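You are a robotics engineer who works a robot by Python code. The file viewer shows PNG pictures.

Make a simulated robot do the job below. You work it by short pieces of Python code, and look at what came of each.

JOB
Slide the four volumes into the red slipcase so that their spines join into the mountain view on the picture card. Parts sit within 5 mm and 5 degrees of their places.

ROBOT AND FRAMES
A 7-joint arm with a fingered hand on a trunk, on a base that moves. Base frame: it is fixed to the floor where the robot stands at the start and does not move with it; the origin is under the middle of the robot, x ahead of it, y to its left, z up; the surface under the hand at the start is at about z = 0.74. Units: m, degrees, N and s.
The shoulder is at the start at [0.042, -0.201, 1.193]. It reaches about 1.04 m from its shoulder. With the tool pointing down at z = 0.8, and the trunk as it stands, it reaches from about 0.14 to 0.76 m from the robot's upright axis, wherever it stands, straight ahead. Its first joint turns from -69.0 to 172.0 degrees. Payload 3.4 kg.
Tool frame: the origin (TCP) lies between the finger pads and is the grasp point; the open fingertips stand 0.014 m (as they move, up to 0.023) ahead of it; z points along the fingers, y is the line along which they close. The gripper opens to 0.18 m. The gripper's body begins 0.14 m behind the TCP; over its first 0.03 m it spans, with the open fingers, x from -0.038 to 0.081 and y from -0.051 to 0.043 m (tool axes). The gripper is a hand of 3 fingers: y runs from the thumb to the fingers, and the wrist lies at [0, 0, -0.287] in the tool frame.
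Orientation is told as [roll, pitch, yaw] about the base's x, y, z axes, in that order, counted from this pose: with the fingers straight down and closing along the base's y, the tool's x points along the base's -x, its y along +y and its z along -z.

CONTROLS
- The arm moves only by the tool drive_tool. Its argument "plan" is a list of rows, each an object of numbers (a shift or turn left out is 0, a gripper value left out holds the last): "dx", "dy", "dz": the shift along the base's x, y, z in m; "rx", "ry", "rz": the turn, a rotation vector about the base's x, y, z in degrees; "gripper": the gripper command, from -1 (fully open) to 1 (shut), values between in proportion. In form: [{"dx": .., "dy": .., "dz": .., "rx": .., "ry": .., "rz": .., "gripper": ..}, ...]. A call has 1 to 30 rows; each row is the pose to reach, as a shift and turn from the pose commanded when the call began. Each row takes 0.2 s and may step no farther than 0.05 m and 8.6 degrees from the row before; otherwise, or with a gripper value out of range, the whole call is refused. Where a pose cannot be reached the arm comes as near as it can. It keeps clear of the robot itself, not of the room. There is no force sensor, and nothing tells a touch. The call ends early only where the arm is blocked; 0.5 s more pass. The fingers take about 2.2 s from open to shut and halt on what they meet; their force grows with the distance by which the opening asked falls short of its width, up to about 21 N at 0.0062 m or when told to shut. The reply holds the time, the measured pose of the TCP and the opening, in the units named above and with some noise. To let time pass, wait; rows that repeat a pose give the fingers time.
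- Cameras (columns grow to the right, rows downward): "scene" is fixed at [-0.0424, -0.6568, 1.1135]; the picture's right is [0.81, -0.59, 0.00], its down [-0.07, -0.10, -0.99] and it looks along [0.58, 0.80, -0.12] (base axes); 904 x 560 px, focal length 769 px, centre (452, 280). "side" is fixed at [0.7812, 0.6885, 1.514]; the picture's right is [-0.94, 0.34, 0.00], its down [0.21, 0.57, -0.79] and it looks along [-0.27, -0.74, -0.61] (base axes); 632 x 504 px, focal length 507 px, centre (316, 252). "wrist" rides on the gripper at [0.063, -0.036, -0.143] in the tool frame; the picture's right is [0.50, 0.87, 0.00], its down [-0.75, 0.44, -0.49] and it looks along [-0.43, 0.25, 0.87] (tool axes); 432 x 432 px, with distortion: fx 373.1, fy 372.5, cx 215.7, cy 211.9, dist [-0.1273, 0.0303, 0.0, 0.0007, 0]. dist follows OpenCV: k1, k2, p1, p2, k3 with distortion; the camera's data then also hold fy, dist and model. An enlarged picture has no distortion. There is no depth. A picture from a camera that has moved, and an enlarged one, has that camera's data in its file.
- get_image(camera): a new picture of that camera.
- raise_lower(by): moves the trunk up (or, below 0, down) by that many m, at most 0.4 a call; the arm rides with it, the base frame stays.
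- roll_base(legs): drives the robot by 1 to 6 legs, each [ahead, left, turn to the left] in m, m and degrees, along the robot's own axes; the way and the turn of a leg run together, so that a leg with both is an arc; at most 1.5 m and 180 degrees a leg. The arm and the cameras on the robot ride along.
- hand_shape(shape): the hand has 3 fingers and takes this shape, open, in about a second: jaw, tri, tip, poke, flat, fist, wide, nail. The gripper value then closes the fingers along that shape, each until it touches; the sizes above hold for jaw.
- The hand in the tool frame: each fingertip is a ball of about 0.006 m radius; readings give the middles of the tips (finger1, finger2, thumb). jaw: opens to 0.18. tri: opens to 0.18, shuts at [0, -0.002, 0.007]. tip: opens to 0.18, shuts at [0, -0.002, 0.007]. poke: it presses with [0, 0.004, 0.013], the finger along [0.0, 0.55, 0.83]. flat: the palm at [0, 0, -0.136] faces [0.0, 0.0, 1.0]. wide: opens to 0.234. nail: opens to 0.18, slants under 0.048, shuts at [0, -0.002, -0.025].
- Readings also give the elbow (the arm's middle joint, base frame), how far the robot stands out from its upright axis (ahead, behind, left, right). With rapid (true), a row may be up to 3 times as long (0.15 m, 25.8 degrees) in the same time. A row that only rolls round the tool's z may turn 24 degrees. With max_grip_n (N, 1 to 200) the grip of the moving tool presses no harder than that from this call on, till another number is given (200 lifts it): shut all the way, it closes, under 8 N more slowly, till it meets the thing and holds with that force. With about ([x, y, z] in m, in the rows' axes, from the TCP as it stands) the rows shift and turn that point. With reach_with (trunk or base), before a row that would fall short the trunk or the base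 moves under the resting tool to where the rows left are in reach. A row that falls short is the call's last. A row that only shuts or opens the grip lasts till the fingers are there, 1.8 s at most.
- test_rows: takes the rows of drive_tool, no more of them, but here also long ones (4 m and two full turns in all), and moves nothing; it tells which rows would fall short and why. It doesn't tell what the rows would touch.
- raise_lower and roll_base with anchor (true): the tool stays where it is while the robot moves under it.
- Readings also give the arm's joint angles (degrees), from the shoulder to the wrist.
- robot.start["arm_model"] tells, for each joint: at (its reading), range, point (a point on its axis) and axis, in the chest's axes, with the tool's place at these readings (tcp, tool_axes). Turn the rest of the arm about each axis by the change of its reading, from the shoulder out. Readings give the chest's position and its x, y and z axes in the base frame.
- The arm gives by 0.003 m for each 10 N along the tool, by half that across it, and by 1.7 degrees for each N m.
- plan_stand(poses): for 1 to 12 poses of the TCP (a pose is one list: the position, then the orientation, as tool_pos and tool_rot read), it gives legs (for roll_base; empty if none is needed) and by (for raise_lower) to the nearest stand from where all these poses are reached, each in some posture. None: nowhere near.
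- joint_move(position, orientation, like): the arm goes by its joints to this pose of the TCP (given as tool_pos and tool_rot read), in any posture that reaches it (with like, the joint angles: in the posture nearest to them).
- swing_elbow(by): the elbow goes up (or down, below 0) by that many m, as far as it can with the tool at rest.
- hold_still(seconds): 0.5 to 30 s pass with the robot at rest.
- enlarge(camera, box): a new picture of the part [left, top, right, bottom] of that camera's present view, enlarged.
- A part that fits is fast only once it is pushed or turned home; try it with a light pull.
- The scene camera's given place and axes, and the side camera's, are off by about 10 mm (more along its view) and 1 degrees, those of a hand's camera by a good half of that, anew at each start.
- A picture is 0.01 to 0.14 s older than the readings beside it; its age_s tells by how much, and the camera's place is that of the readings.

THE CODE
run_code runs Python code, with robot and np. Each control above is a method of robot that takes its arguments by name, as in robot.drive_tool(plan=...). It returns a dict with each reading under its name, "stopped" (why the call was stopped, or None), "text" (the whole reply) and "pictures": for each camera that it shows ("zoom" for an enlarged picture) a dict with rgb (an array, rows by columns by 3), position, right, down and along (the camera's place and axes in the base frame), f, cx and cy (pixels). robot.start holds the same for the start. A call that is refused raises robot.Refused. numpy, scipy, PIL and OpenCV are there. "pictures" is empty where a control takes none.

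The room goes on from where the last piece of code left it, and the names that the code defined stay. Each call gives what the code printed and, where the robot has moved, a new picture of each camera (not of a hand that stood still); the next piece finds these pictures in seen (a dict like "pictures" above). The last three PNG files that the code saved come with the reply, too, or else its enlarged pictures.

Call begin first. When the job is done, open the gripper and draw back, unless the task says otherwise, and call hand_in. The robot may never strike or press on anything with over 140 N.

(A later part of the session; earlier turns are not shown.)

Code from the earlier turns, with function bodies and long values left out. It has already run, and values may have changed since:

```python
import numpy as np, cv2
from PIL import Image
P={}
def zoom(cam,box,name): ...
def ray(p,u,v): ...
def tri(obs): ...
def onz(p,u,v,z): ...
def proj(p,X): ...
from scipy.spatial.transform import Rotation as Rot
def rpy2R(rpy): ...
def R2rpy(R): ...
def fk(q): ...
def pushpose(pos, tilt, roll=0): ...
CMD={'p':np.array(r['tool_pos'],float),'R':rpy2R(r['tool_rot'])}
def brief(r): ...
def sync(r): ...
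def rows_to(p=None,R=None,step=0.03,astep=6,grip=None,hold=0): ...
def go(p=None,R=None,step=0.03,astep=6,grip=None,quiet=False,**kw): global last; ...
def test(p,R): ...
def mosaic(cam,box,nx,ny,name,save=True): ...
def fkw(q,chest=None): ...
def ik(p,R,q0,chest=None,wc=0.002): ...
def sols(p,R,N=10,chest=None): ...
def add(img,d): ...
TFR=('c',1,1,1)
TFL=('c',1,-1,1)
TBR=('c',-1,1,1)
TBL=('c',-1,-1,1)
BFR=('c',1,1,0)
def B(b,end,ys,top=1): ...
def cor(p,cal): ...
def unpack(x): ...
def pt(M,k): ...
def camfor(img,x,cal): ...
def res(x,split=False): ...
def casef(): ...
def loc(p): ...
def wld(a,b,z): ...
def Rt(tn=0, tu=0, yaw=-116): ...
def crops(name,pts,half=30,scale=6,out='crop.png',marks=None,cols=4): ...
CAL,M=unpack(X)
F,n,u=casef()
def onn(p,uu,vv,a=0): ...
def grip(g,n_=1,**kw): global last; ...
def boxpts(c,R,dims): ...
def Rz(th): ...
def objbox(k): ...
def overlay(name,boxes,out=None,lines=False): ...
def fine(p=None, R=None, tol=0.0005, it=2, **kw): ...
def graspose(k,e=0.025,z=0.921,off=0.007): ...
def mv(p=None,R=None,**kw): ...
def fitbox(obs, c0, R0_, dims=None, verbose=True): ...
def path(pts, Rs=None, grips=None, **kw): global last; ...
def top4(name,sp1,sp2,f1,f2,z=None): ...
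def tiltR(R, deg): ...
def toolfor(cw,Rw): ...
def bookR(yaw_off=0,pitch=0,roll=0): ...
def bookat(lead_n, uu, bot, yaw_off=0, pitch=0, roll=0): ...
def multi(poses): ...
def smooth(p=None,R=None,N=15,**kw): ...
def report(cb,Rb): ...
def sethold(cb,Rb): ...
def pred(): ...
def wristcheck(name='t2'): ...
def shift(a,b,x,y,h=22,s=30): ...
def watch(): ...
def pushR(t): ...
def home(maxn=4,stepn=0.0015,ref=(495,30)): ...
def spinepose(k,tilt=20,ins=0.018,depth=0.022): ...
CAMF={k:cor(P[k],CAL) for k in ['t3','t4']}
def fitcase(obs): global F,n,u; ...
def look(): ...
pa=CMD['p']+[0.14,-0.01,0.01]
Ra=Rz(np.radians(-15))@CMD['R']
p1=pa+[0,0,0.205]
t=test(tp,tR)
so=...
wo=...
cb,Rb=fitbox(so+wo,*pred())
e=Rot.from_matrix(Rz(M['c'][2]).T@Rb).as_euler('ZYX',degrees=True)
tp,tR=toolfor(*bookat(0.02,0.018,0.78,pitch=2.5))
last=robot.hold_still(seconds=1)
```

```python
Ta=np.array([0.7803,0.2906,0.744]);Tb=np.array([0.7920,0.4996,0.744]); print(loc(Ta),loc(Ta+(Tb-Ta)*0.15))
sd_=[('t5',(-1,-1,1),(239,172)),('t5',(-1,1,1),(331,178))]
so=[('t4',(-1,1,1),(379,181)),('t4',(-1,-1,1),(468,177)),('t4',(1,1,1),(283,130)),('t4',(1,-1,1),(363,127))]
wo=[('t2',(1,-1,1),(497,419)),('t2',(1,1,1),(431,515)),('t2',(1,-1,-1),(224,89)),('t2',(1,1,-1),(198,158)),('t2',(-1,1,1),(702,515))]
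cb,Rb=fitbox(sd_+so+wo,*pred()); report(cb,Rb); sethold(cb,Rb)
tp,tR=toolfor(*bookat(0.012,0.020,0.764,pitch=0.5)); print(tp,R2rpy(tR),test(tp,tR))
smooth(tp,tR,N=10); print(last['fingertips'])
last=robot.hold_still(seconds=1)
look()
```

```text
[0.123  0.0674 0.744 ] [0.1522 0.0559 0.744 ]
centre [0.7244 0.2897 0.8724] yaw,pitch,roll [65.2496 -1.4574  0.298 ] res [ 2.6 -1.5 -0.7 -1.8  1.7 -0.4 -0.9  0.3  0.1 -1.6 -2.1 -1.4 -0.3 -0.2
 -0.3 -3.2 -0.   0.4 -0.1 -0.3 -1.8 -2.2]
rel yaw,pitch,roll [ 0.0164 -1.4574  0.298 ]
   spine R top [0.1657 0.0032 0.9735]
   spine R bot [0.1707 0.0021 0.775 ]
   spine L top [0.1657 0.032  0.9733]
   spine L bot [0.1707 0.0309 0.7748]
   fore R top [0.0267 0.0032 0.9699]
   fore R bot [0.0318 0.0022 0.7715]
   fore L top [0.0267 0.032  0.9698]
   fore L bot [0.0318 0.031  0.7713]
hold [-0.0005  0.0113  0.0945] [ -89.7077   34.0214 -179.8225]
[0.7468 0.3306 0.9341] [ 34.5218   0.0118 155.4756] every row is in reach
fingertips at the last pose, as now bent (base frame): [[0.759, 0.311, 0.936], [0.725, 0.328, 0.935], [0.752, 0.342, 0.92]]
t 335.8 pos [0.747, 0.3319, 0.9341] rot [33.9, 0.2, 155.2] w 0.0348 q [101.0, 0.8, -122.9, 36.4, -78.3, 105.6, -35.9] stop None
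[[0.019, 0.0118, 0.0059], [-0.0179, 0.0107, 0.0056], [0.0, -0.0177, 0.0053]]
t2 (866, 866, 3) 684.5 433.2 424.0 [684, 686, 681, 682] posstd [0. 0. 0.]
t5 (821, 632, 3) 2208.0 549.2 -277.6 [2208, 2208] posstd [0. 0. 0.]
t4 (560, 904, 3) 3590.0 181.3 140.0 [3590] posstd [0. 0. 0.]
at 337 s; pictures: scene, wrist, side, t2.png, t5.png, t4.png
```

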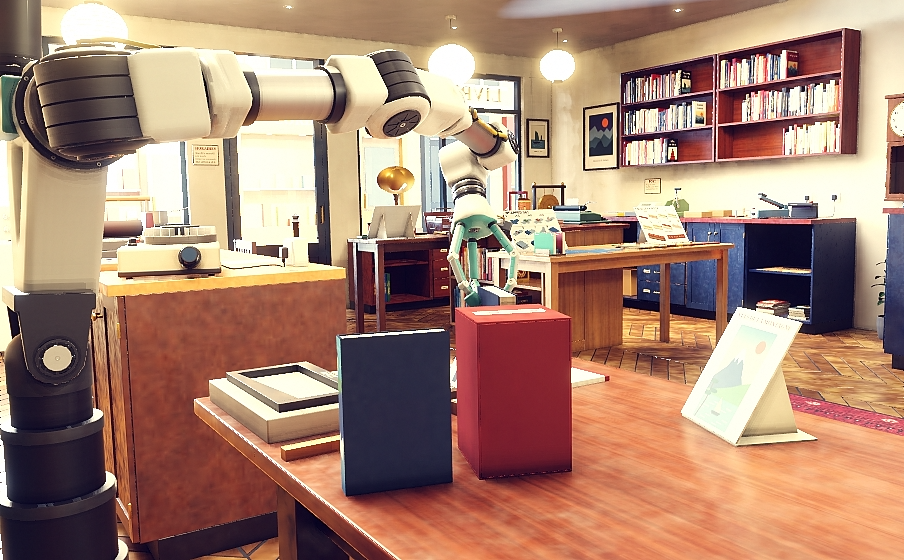

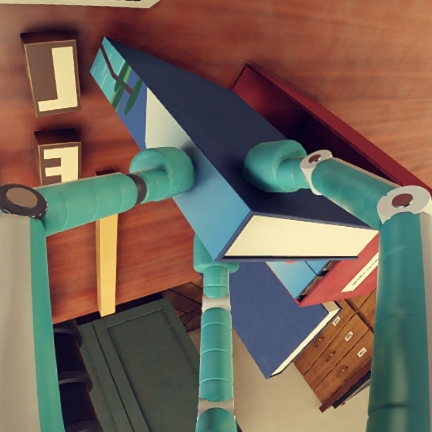

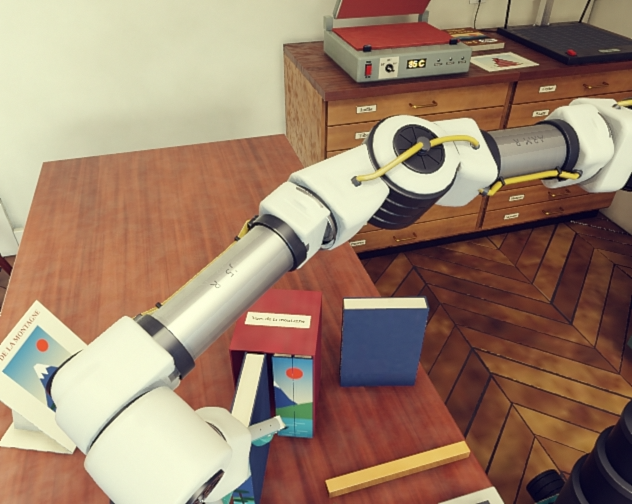

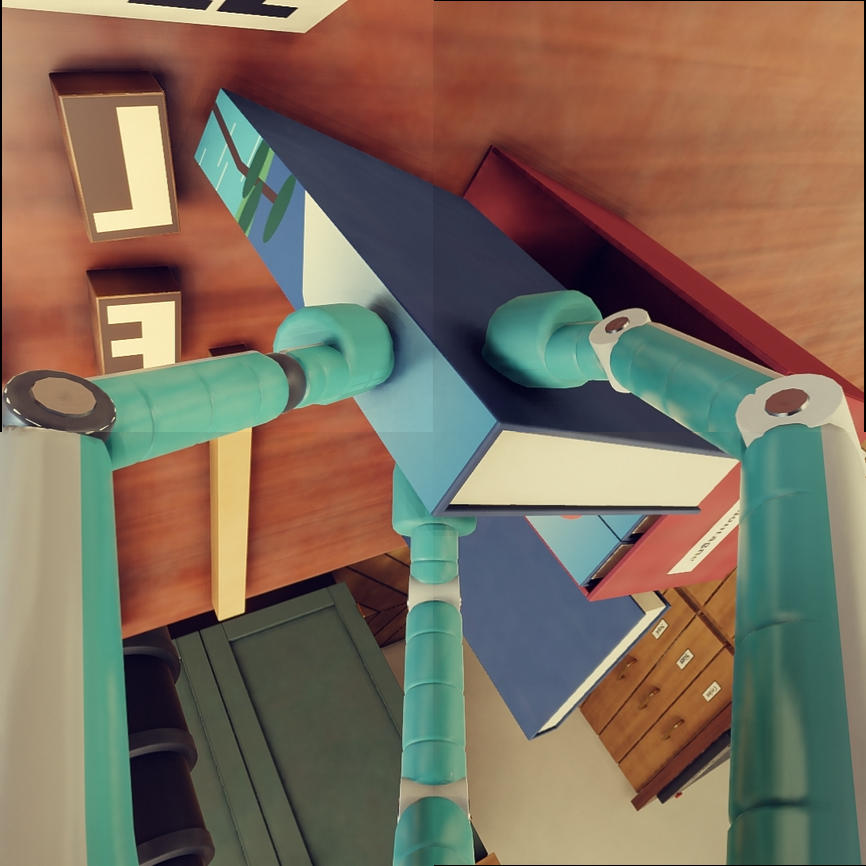

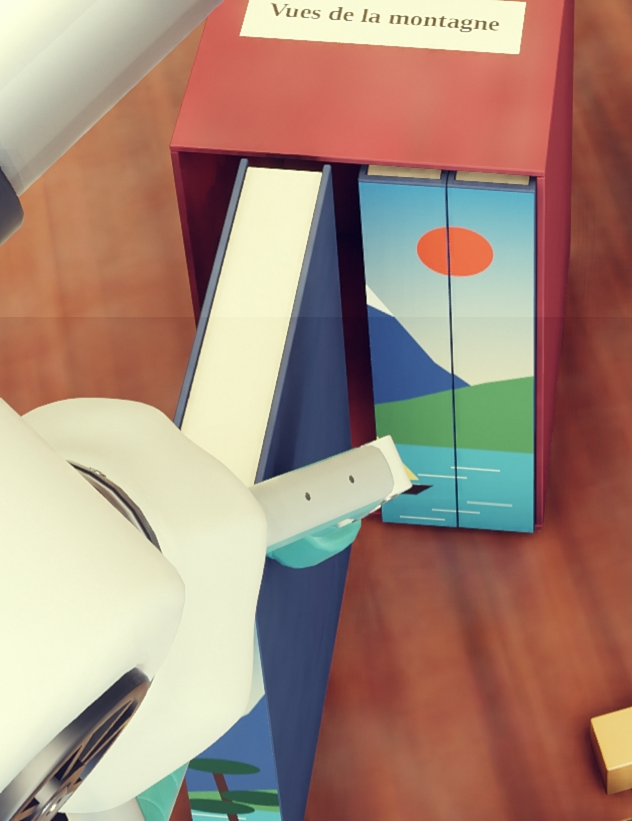

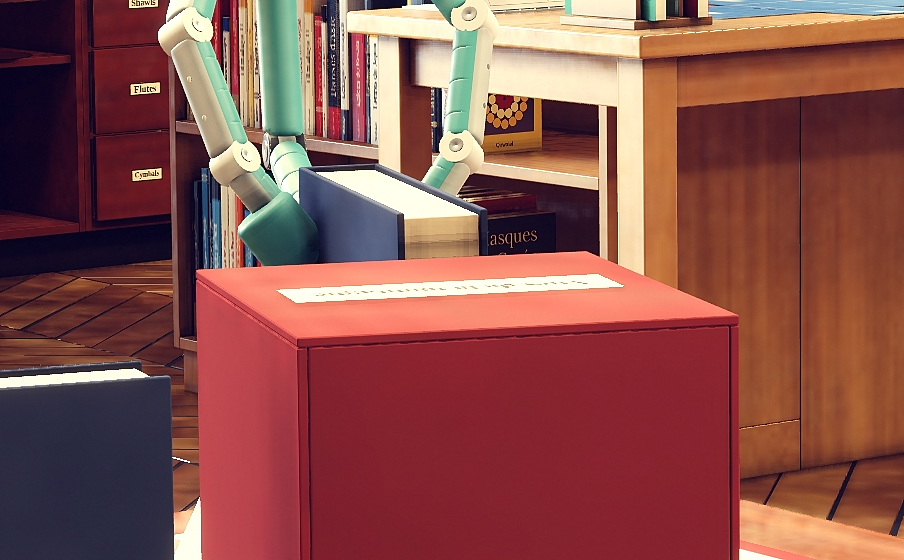

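```python
sd_=[('t5',(-1,-1,1),(241,158)),('t5',(-1,1,1),(332,165))]
so=[('t4',(-1,1,1),(397,213)),('t4',(-1,-1,1),(487,209)),('t4',(1,1,1),(299,167)),('t4',(1,-1,1),(379,164))]
wo=[('t2',(1,-1,1),(498,420)),('t2',(1,1,1),(432,516)),('t2',(1,-1,-1),(220,88)),('t2',(1,1,-1),(194,156)),('t2',(-1,1,1),(700,513))]
cb,Rb=fitbox(sd_+so+wo,*pred()); report(cb,Rb); sethold(cb,Rb)
print(loc(tri([(cor(P['t5'],CAL),332,165),(cor(P['t4'],CAL),397,213)])[0]),loc(tri([(cor(P['t5'],CAL),241,158),(cor(P['t4'],CAL),487,209)])[0]))
tp,tR=toolfor(*bookat(0.006,0.022,0.7452,pitch=0)); print(tp-CMD['p'],R2rpy(tR),test(tp,tR))
smooth(tp,tR,N=8)
watch(); REF={'t3':P['t3']['rgb'].copy(),'t4':P['t4']['rgb'].copy()}
Image.fromarray(P['t3']['rgb']).save('before.png')
mv(CMD['p']-0.015*n,step=0.003)
watch()
```

```text
centre [0.7212 0.2741 0.8617] yaw,pitch,roll [65.0133 -0.0641 -0.1833] res [ 3.  -0.5 -1.2 -1.1  2.   0.2 -0.7 -0.1  1.3 -0.6 -0.2 -1.2 -0.4  0.6
 -0.7 -2.7  0.2 -0.1 -0.1  0.4 -3.1 -0.7]
rel yaw,pitch,roll [-0.2199 -0.0641 -0.1833]
   spine R top [0.1527 0.0062 0.961 ]
   spine R bot [0.1529 0.0069 0.7625]
   spine L top [0.1526 0.035  0.9611]
   spine L bot [0.1528 0.0357 0.7626]
   fore R top [0.0137 0.0057 0.9608]
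   fore R bot [0.0139 0.0063 0.7623]
   fore L top [0.0136 0.0345 0.9609]
   fore L bot [0.0138 0.0351 0.7624]
hold [0.0001 0.01   0.0948] [ -89.4385   34.5845 -179.8533]
[0.0142 0.0052 0.9609] [0.014  0.0351 0.9609]
[-0.002  -0.0075 -0.0173] [ 34.5844  -0.172  155.6955] every row is in reach
fingertips at the last pose, as now bent (base frame): [[0.757, 0.304, 0.919], [0.723, 0.32, 0.918], [0.75, 0.335, 0.903]]
t 338.8 pos [0.745, 0.3245, 0.9175] rot [34.2, -0.2, 155.2] w 0.0346 q [99.6, 1.3, -123.2, 36.5, -78.8, 104.6, -35.9] stop None
t3 (880, 632, 3) 3049.1 547.7 -435.7 [3049, 3049] posstd [0. 0. 0.]
t4 (560, 904, 3) 3590.0 181.3 140.0 [3590] posstd [0. 0. 0.]
case shift px: scene (2, 1, 0.97) (1, 0, 0.98) (9, 0, 0.94) side (1, -3, 1.0) (5, -4, 0.98)
t 340.2 pos [0.7368, 0.311, 0.9164] rot [34.2, -0.1, 155.2] w 0.0346 q [100.7, 4.3, -123.0, 41.7, -79.0, 103.8, -33.9] stop None
t3 (880, 632, 3) 3049.1 547.7 -435.7 [3049, 3049] posstd [0. 0. 0.]
t4 (560, 904, 3) 3590.0 181.3 140.0 [3590] posstd [0. 0. 0.]
case shift px: scene (0, 0, 1.0) (0, 0, 1.0) (0, 0, 1.0) side (0, 0, 1.0) (0, 0, 1.0)
at 340 s; pictures: scene, wrist, side, before.png, t3.png, t4.png
```

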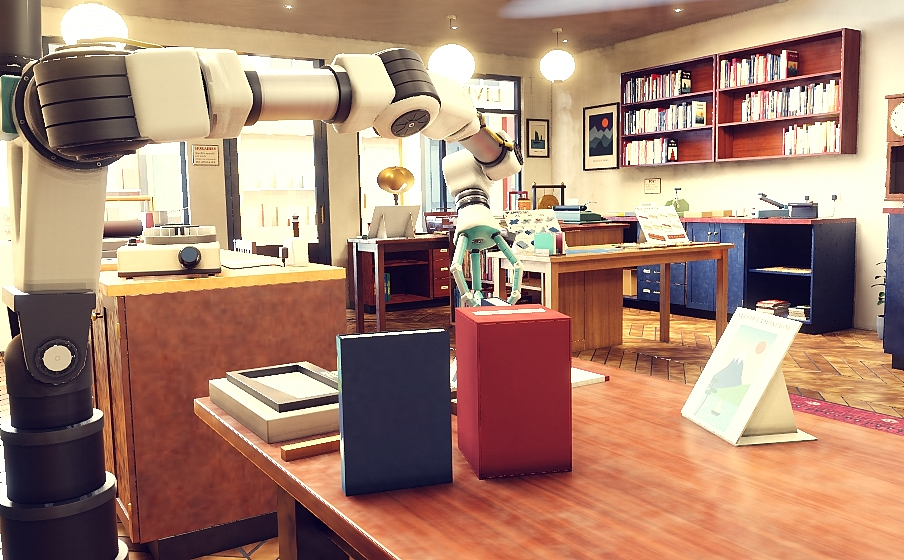

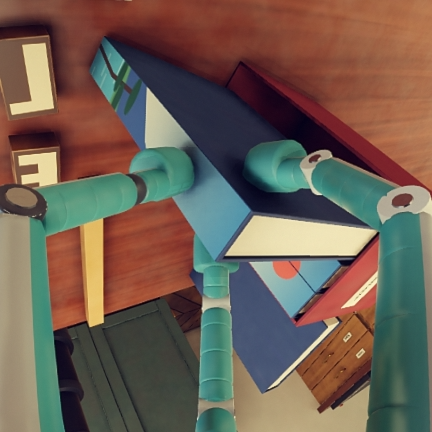

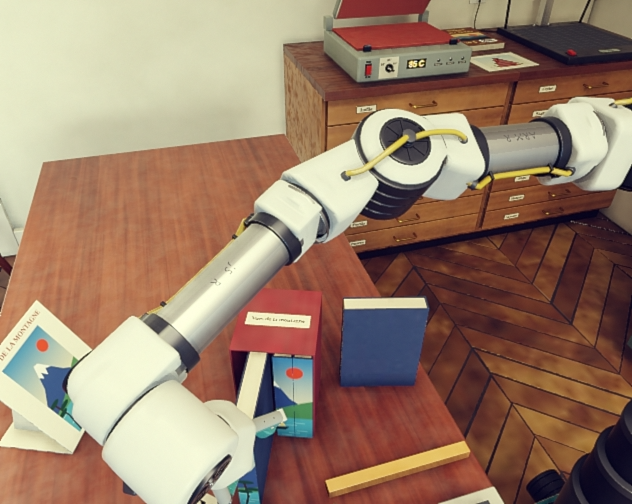

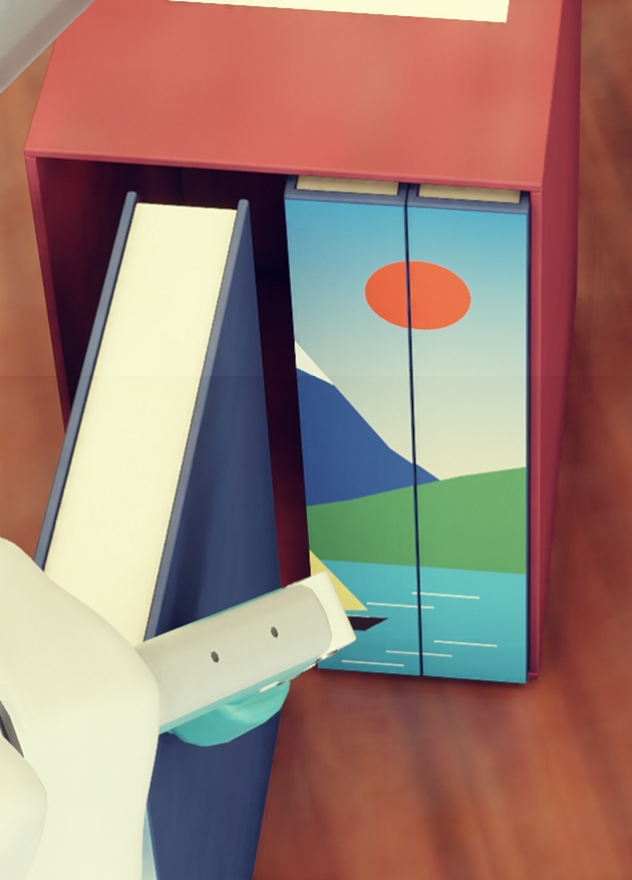

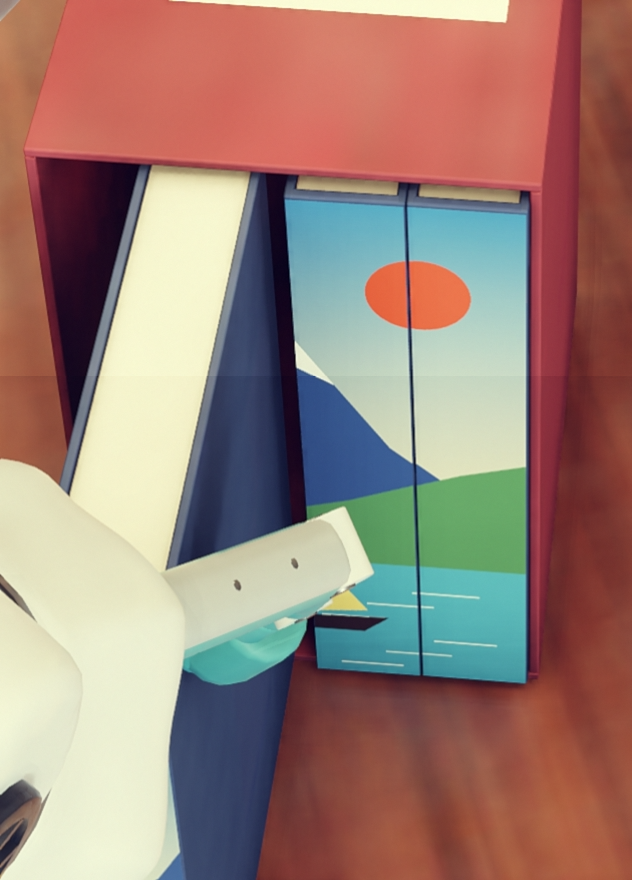

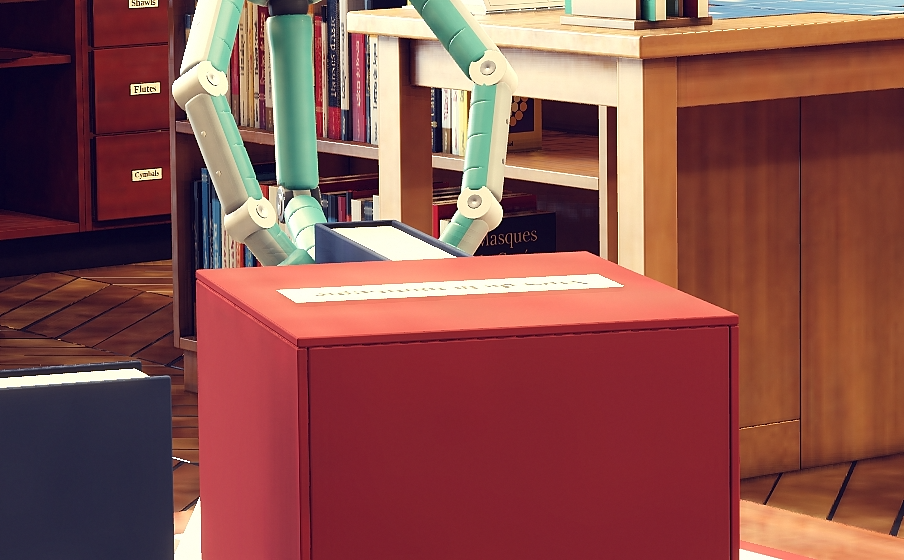

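```python
cs=CAMF['t3']
pp=[loc(onz(cs,*uv,0.9437)) for uv in [(263,173),(177,563),(140,165),(60,480)]]; print(pp)
mv(CMD['p']-0.031*n,step=0.004)
du=0.0607-pp[2][1]; print(du)
smooth(CMD['p']+du*u,N=8)
watch()
mosaic('wrist',[0,0,432,432],2,2,'t2')
```

```text
[array([-0.0019,  0.005 ,  0.9437]), array([0.1088, 0.0061, 0.9437]), array([-0.0017,  0.0355,  0.9437]), array([0.0901, 0.0357, 0.9437])]
t 342.4 pos [0.7245, 0.2825, 0.9161] rot [34.0, -0.2, 155.4] w 0.0346 q [105.1, 9.3, -126.0, 50.8, -76.3, 101.7, -31.7] stop None
0.025245859218267955
t 344.2 pos [0.7489, 0.2722, 0.9167] rot [34.0, -0.2, 155.4] w 0.0346 q [103.6, 7.6, -126.5, 43.5, -77.0, 102.2, -36.8] stop None
t3 (880, 632, 3) 3049.1 547.7 -435.7 [3049, 3049] posstd [0. 0. 0.]
t4 (560, 904, 3) 3590.0 181.3 140.0 [3590] posstd [0. 0. 0.]
case shift px: scene (0, 0, 1.0) (0, 0, 1.0) (0, 0, 1.0) side (0, 0, 1.0) (0, 0, 1.0)
t2 (866, 866, 3) 684.5 433.2 424.0 [684, 686, 681, 682] posstd [0. 0. 0.]
at 344 s; pictures: scene, wrist, side, t3.png, t4.png, t2.png
```

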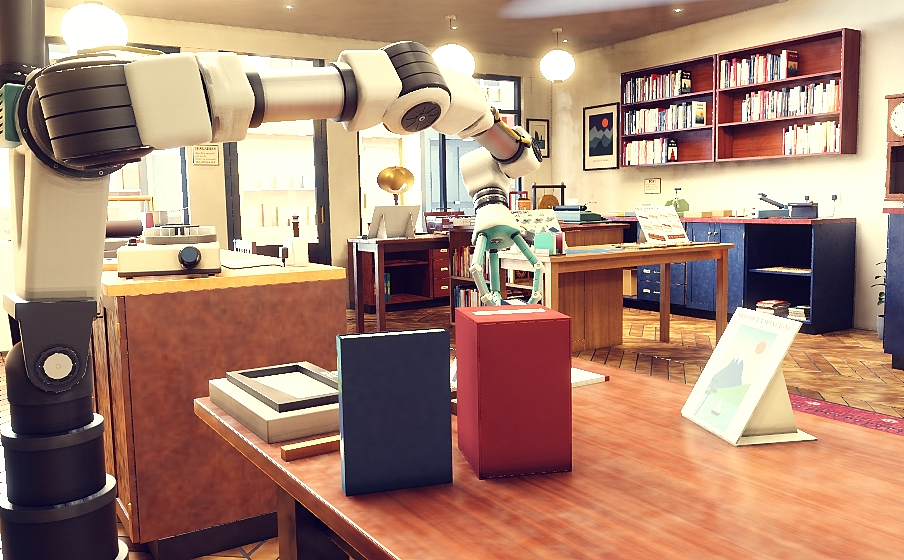

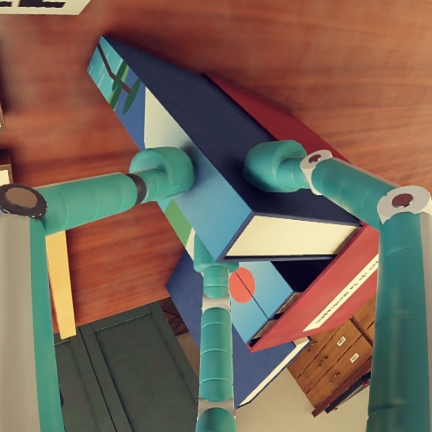

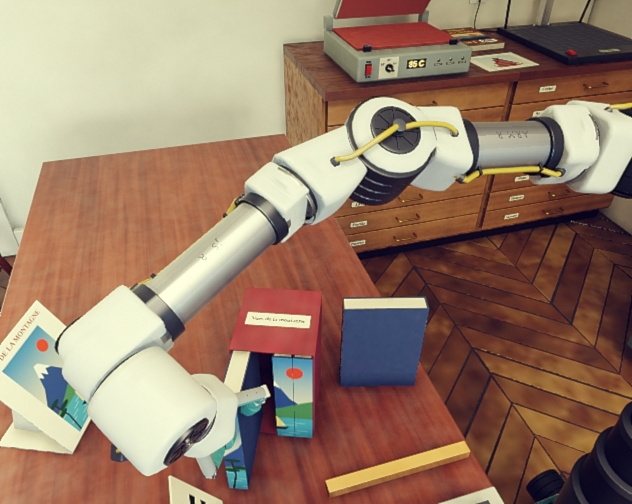

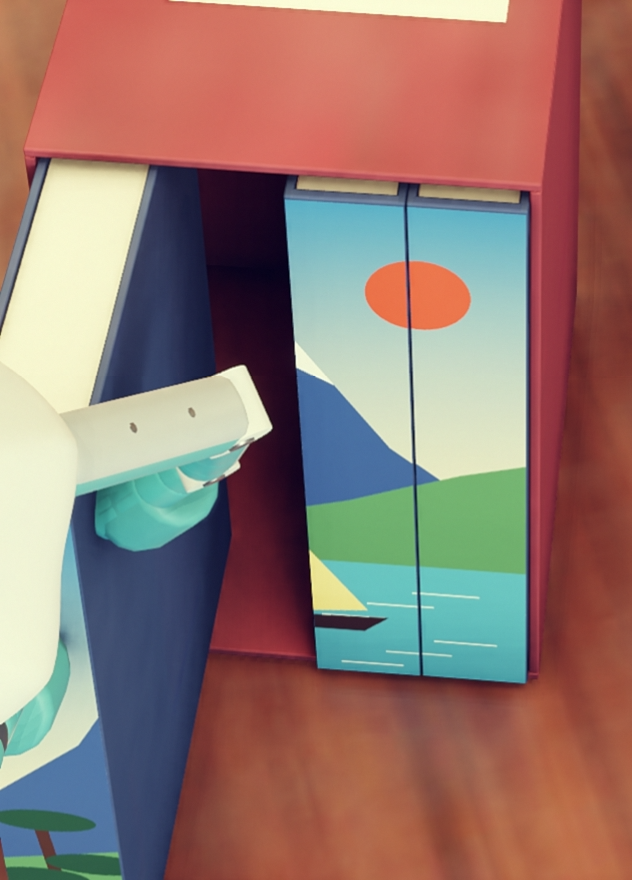

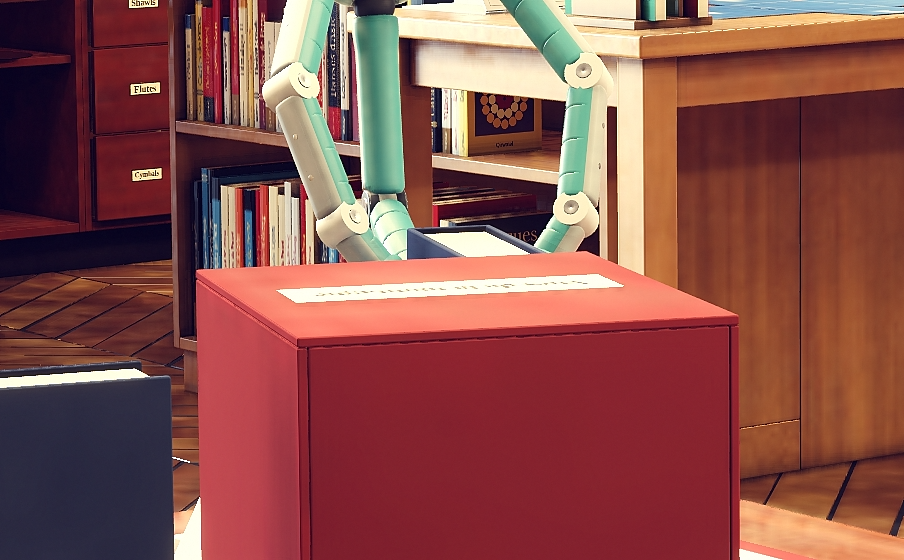

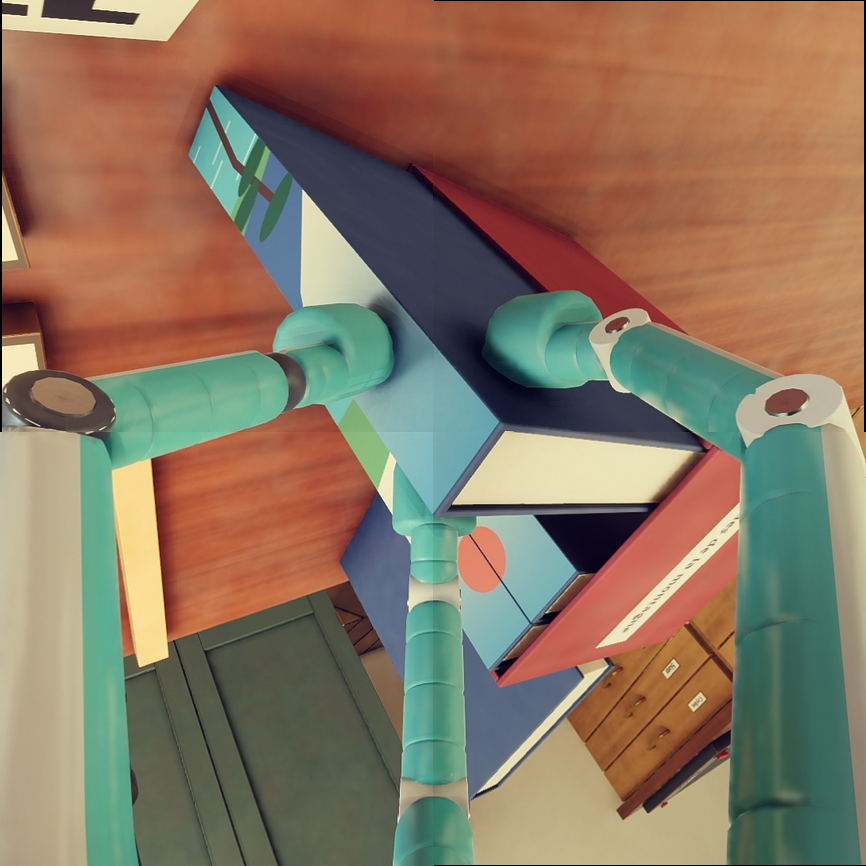

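```python
smooth(CMD['p']-0.025*n,Rz(np.radians(0.4))@CMD['R'],N=9)
watch()
smooth(CMD['p']-0.027*n+0.0004*u,N=9)
watch()
Image.fromarray(P['t3']['rgb']).save('before.png')
mv(CMD['p']+[0,0,-0.0015],step=0.001)
for g in [0.66,0.58,0.5,0.42]:
    grip(g,2)
print(loc(CMD['p']))
mv(CMD['p']+0.05*n,step=0.01)
grip(1,1,max_grip_n=5)
watch()
print(test(wld(0.078,0.045,0.825),pushR(36)))
```

```text
t 346.7 pos [0.7362, 0.2493, 0.9164] rot [34.2, 0.2, 155.9] w 0.0346 q [105.2, 11.7, -126.7, 50.0, -78.0, 100.8, -35.0] stop None
t3 (880, 632, 3) 3049.1 547.7 -435.7 [3049, 3049] posstd [0. 0. 0.]
t4 (560, 904, 3) 3590.0 181.3 140.0 [3590] posstd [0. 0. 0.]
case shift px: scene (0, 0, 0.98) (2, 1, 0.98) (-30, 2, 0.94) side (-3, -2, 1.0) (-5, -2, 0.98)
t 349.1 pos [0.7252, 0.2258, 0.9167] rot [34.3, 0.1, 155.7] w 0.0346 q [106.5, 15.5, -127.0, 55.0, -78.8, 99.9, -34.0] stop None
t3 (880, 632, 3) 3049.1 547.7 -435.7 [3049, 3049] posstd [0. 0. 0.]
t4 (560, 904, 3) 3590.0 181.3 140.0 [3590] posstd [0. 0. 0.]
case shift px: scene (-1, 0, 0.95) (3, 2, 0.97) (21, 0, 0.95) side (-4, -4, 1.0) (-8, -4, 0.98)
t 349.9 pos [0.7265, 0.2245, 0.916] rot [34.4, 0.1, 155.7] w 0.0344 q [106.3, 15.4, -127.0, 54.6, -78.9, 99.8, -34.1] stop None
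g 0.66 w 0.0357 [[0.0187, 0.0112, 0.006], [-0.0179, 0.0107, 0.0056], [0.0007, -0.0186, 0.0049]] None
g 0.58 w 0.038 [[0.0217, 0.0119, 0.0063], [-0.0199, 0.0105, 0.0059], [-0.0003, -0.0205, 0.0048]] None
g 0.5 w 0.0448 [[0.0252, 0.0136, 0.0069], [-0.0232, 0.014, 0.0068], [-0.0001, -0.0285, 0.0077]] None
g 0.42 w 0.0521 [[0.0285, 0.016, 0.0079], [-0.0283, 0.0153, 0.0067], [0.0001, -0.0319, 0.0069]] None
[0.0396 0.0472 0.9153]
t 354.9 pos [0.7474, 0.2687, 0.9154] rot [34.1, -0.1, 155.6] w 0.0521 q [103.2, 8.0, -126.0, 43.6, -78.0, 102.0, -37.1] stop None
g 1 w 0.0001 [[0.0069, 0.0038, 0.0077], [-0.0049, 0.004, 0.0082], [0.001, -0.0043, 0.0086]] None
t3 (880, 632, 3) 3049.1 547.7 -435.7 [3049, 3049] posstd [0. 0. 0.]
t4 (560, 904, 3) 3590.0 181.3 140.0 [3590] posstd [0. 0. 0.]
case shift px: scene (-1, 0, 0.96) (3, 2, 0.96) (-4, 1, 0.96) side (-4, -4, 1.0) (-8, -4, 0.98)
every row is in reach
fingertips at the last pose, as now bent (base frame): [[0.743, 0.251, 0.82], [0.733, 0.255, 0.821], [0.741, 0.259, 0.816]]
at 357 s; pictures: scene, wrist, side, before.png, t3.png, t4.png
```

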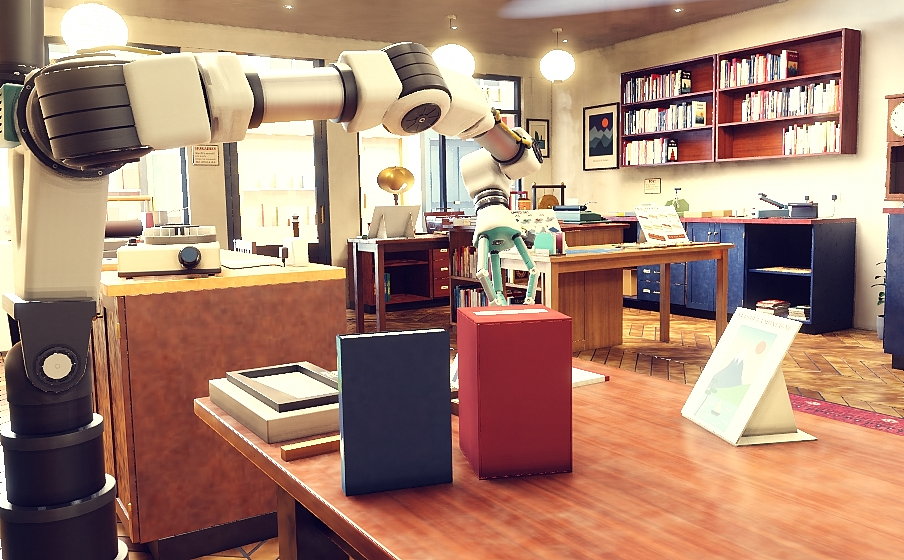

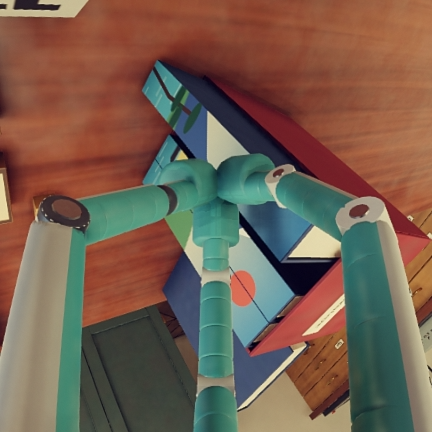

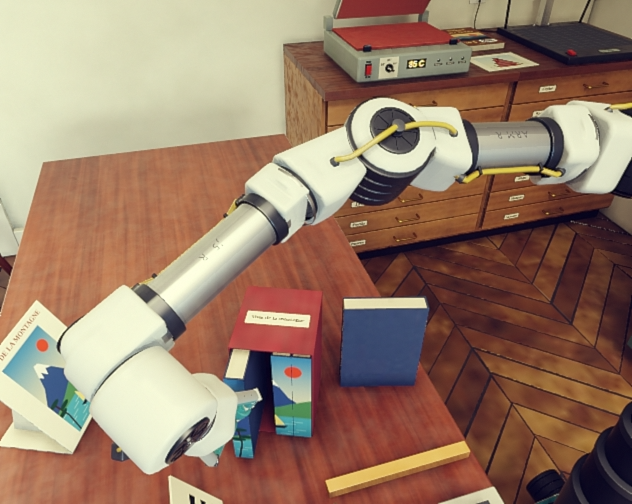

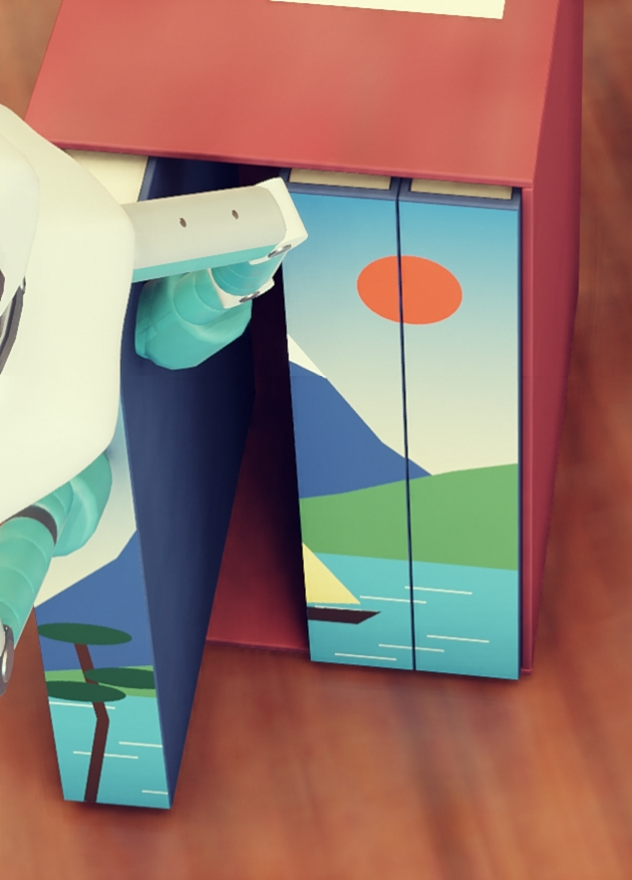

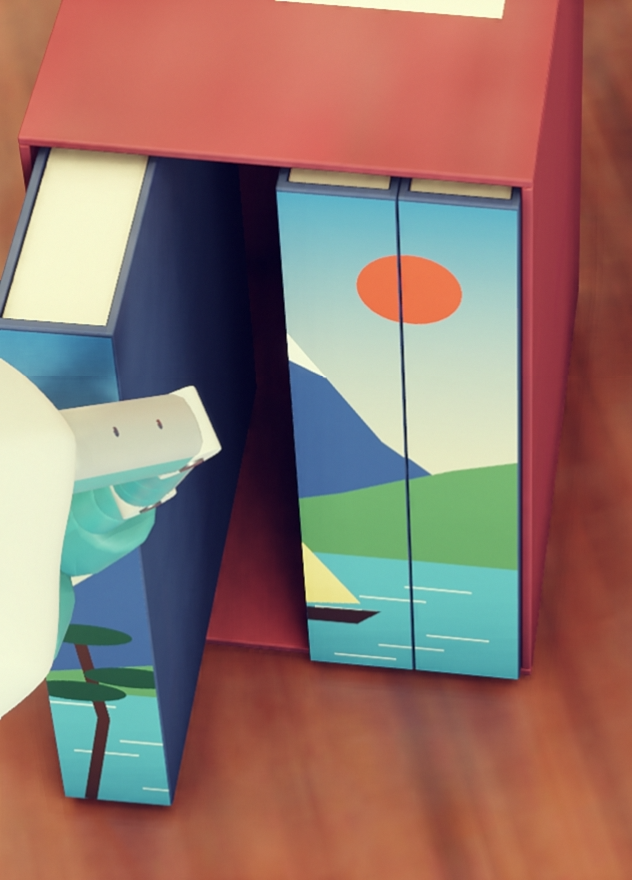

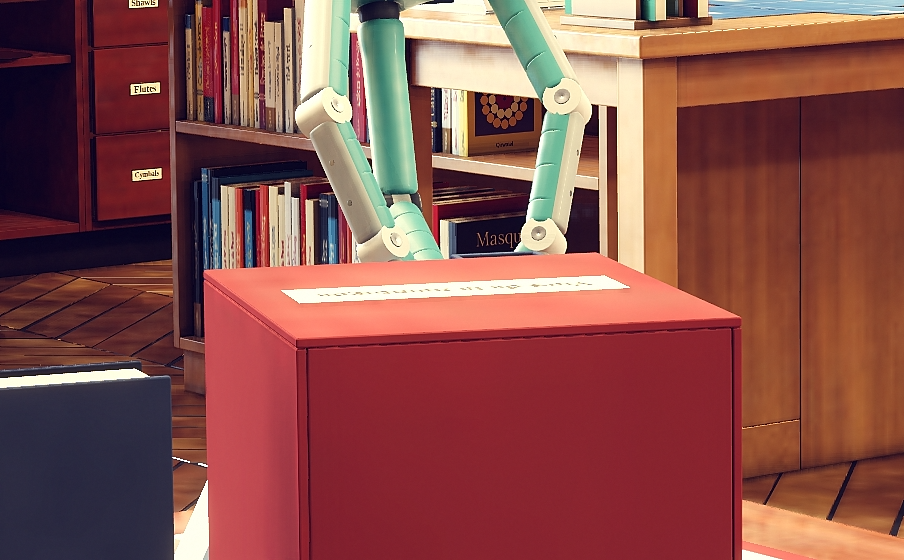

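```python
fitcase({('t3',TFL):(18,140),('t3',TFR):(534,183),('t3',BFR):(532,676),('t4',TFR):(203,270),('t4',TFL):(596,253),('t4',TBR):(299,340),('t4',TBL):(742,318)})
cs=CAMF['t3']
print('book1',[loc(onz(cs,*uv,z)) for uv,z in [((112,336),0.9415),((156,157),0.9415),((38,148),0.9415),((66,797),0.743),((171,805),0.743),((256,392),0.743)]])
print('book3',[loc(onz(cs,*uv,z)) for uv,z in [((276,189),0.9415),((310,661),0.743)]])
REF={'t3':P['t3']['rgb'].copy(),'t4':P['t4']['rgb'].copy()}
smooth(wld(0.078,0.045,0.825),pushR(36),N=10)
mosaic('wrist',[0,0,432,432],2,2,'t2')
```

```text
case [0.6383 0.1418] 64.13466757205136 moved [-0.0023 -0.0048] 0.07576156853796753 [ 0.2  0.  -0.6  0.  -0.8 -1.4  0.1  0.3 -2.3 -0.8 -0.3 -1.  -0.2 -1.3]
book1 [array([0.0513, 0.0294, 0.9415]), array([-0.0037,  0.0304,  0.9415]), array([-0.0034,  0.0601,  0.9415]), array([0.0521, 0.0584, 0.743 ]), array([0.0514, 0.0295, 0.743 ]), array([-0.086,  0.031,  0.743])]
book3 [array([ 0.0033, -0.0008,  0.9415]), array([ 0.0039, -0.0008,  0.743 ])]
t 359.9 pos [0.7426, 0.2573, 0.8249] rot [35.2, 0.0, 154.0] w 0.0001 q [94.5, 6.6, -127.4, 38.2, -80.1, 97.2, -36.0] stop None
t2 (866, 866, 3) 684.5 433.2 424.0 [684, 686, 681, 682] posstd [0. 0. 0.]
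at 360 s; pictures: scene, wrist, side, t2.png
```

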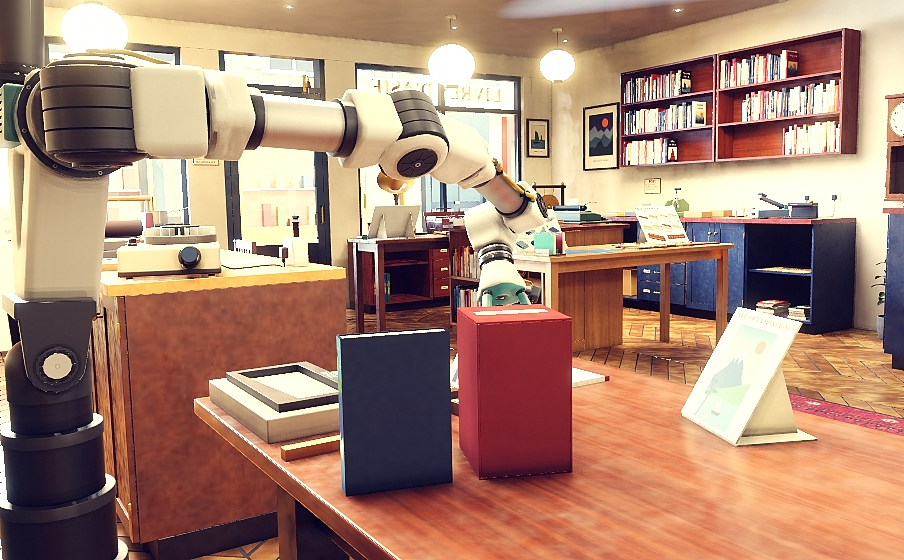

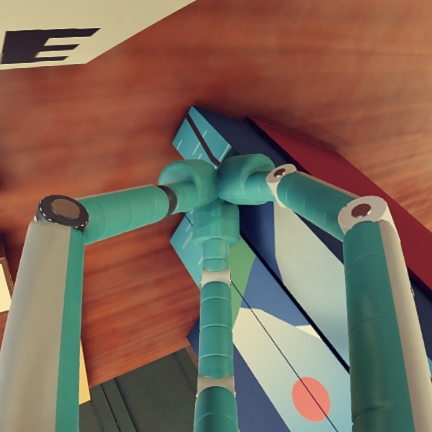

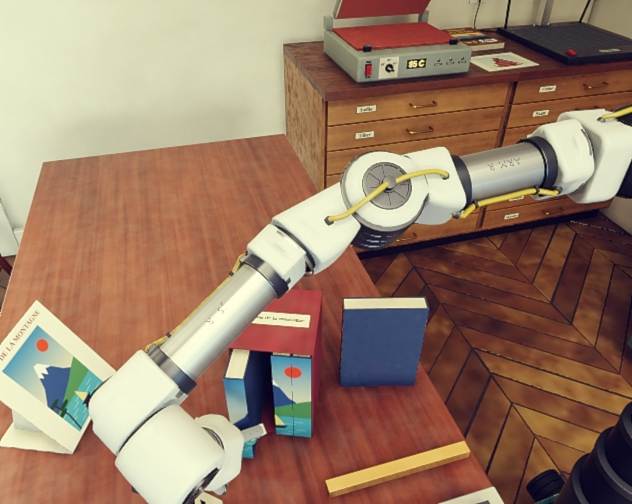

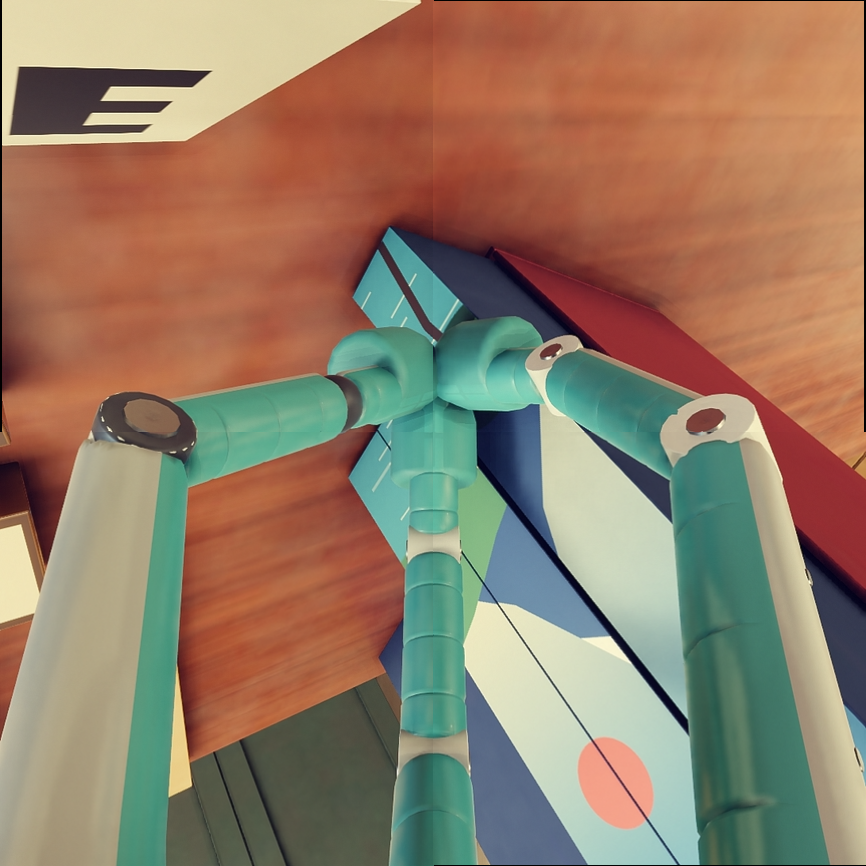

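```python
mv(wld(0.067,0.0435,0.825),step=0.005)
mv(wld(0.021,0.0467,0.825),step=0.004)
watch()
mosaic('wrist',[0,0,432,432],2,2,'t2')
```

```text
t 361.1 pos [0.7367, 0.2466, 0.8252] rot [35.2, 0.0, 154.0] w 0.0001 q [95.4, 8.7, -127.4, 41.8, -80.4, 96.6, -34.6] stop None
t 363.9 pos [0.7199, 0.2063, 0.8251] rot [35.1, -0.1, 154.0] w 0.0001 q [96.3, 15.5, -125.5, 49.9, -83.9, 95.6, -32.8] stop None
t3 (880, 632, 3) 3049.1 547.7 -435.7 [3049, 3049] posstd [0. 0. 0.]
t4 (560, 904, 3) 3590.0 181.3 140.0 [3590] posstd [0. 0. 0.]
case shift px: scene (0, 0, 0.99) (0, 0, 0.97) (1, 0, 0.95) side (0, 0, 0.99) (-1, 0, 0.98)
t2 (866, 866, 3) 684.5 433.2 424.0 [684, 686, 681, 682] posstd [0. 0. 0.]
at 364 s; pictures: scene, wrist, side, t3.png, t4.png, t2.png
```

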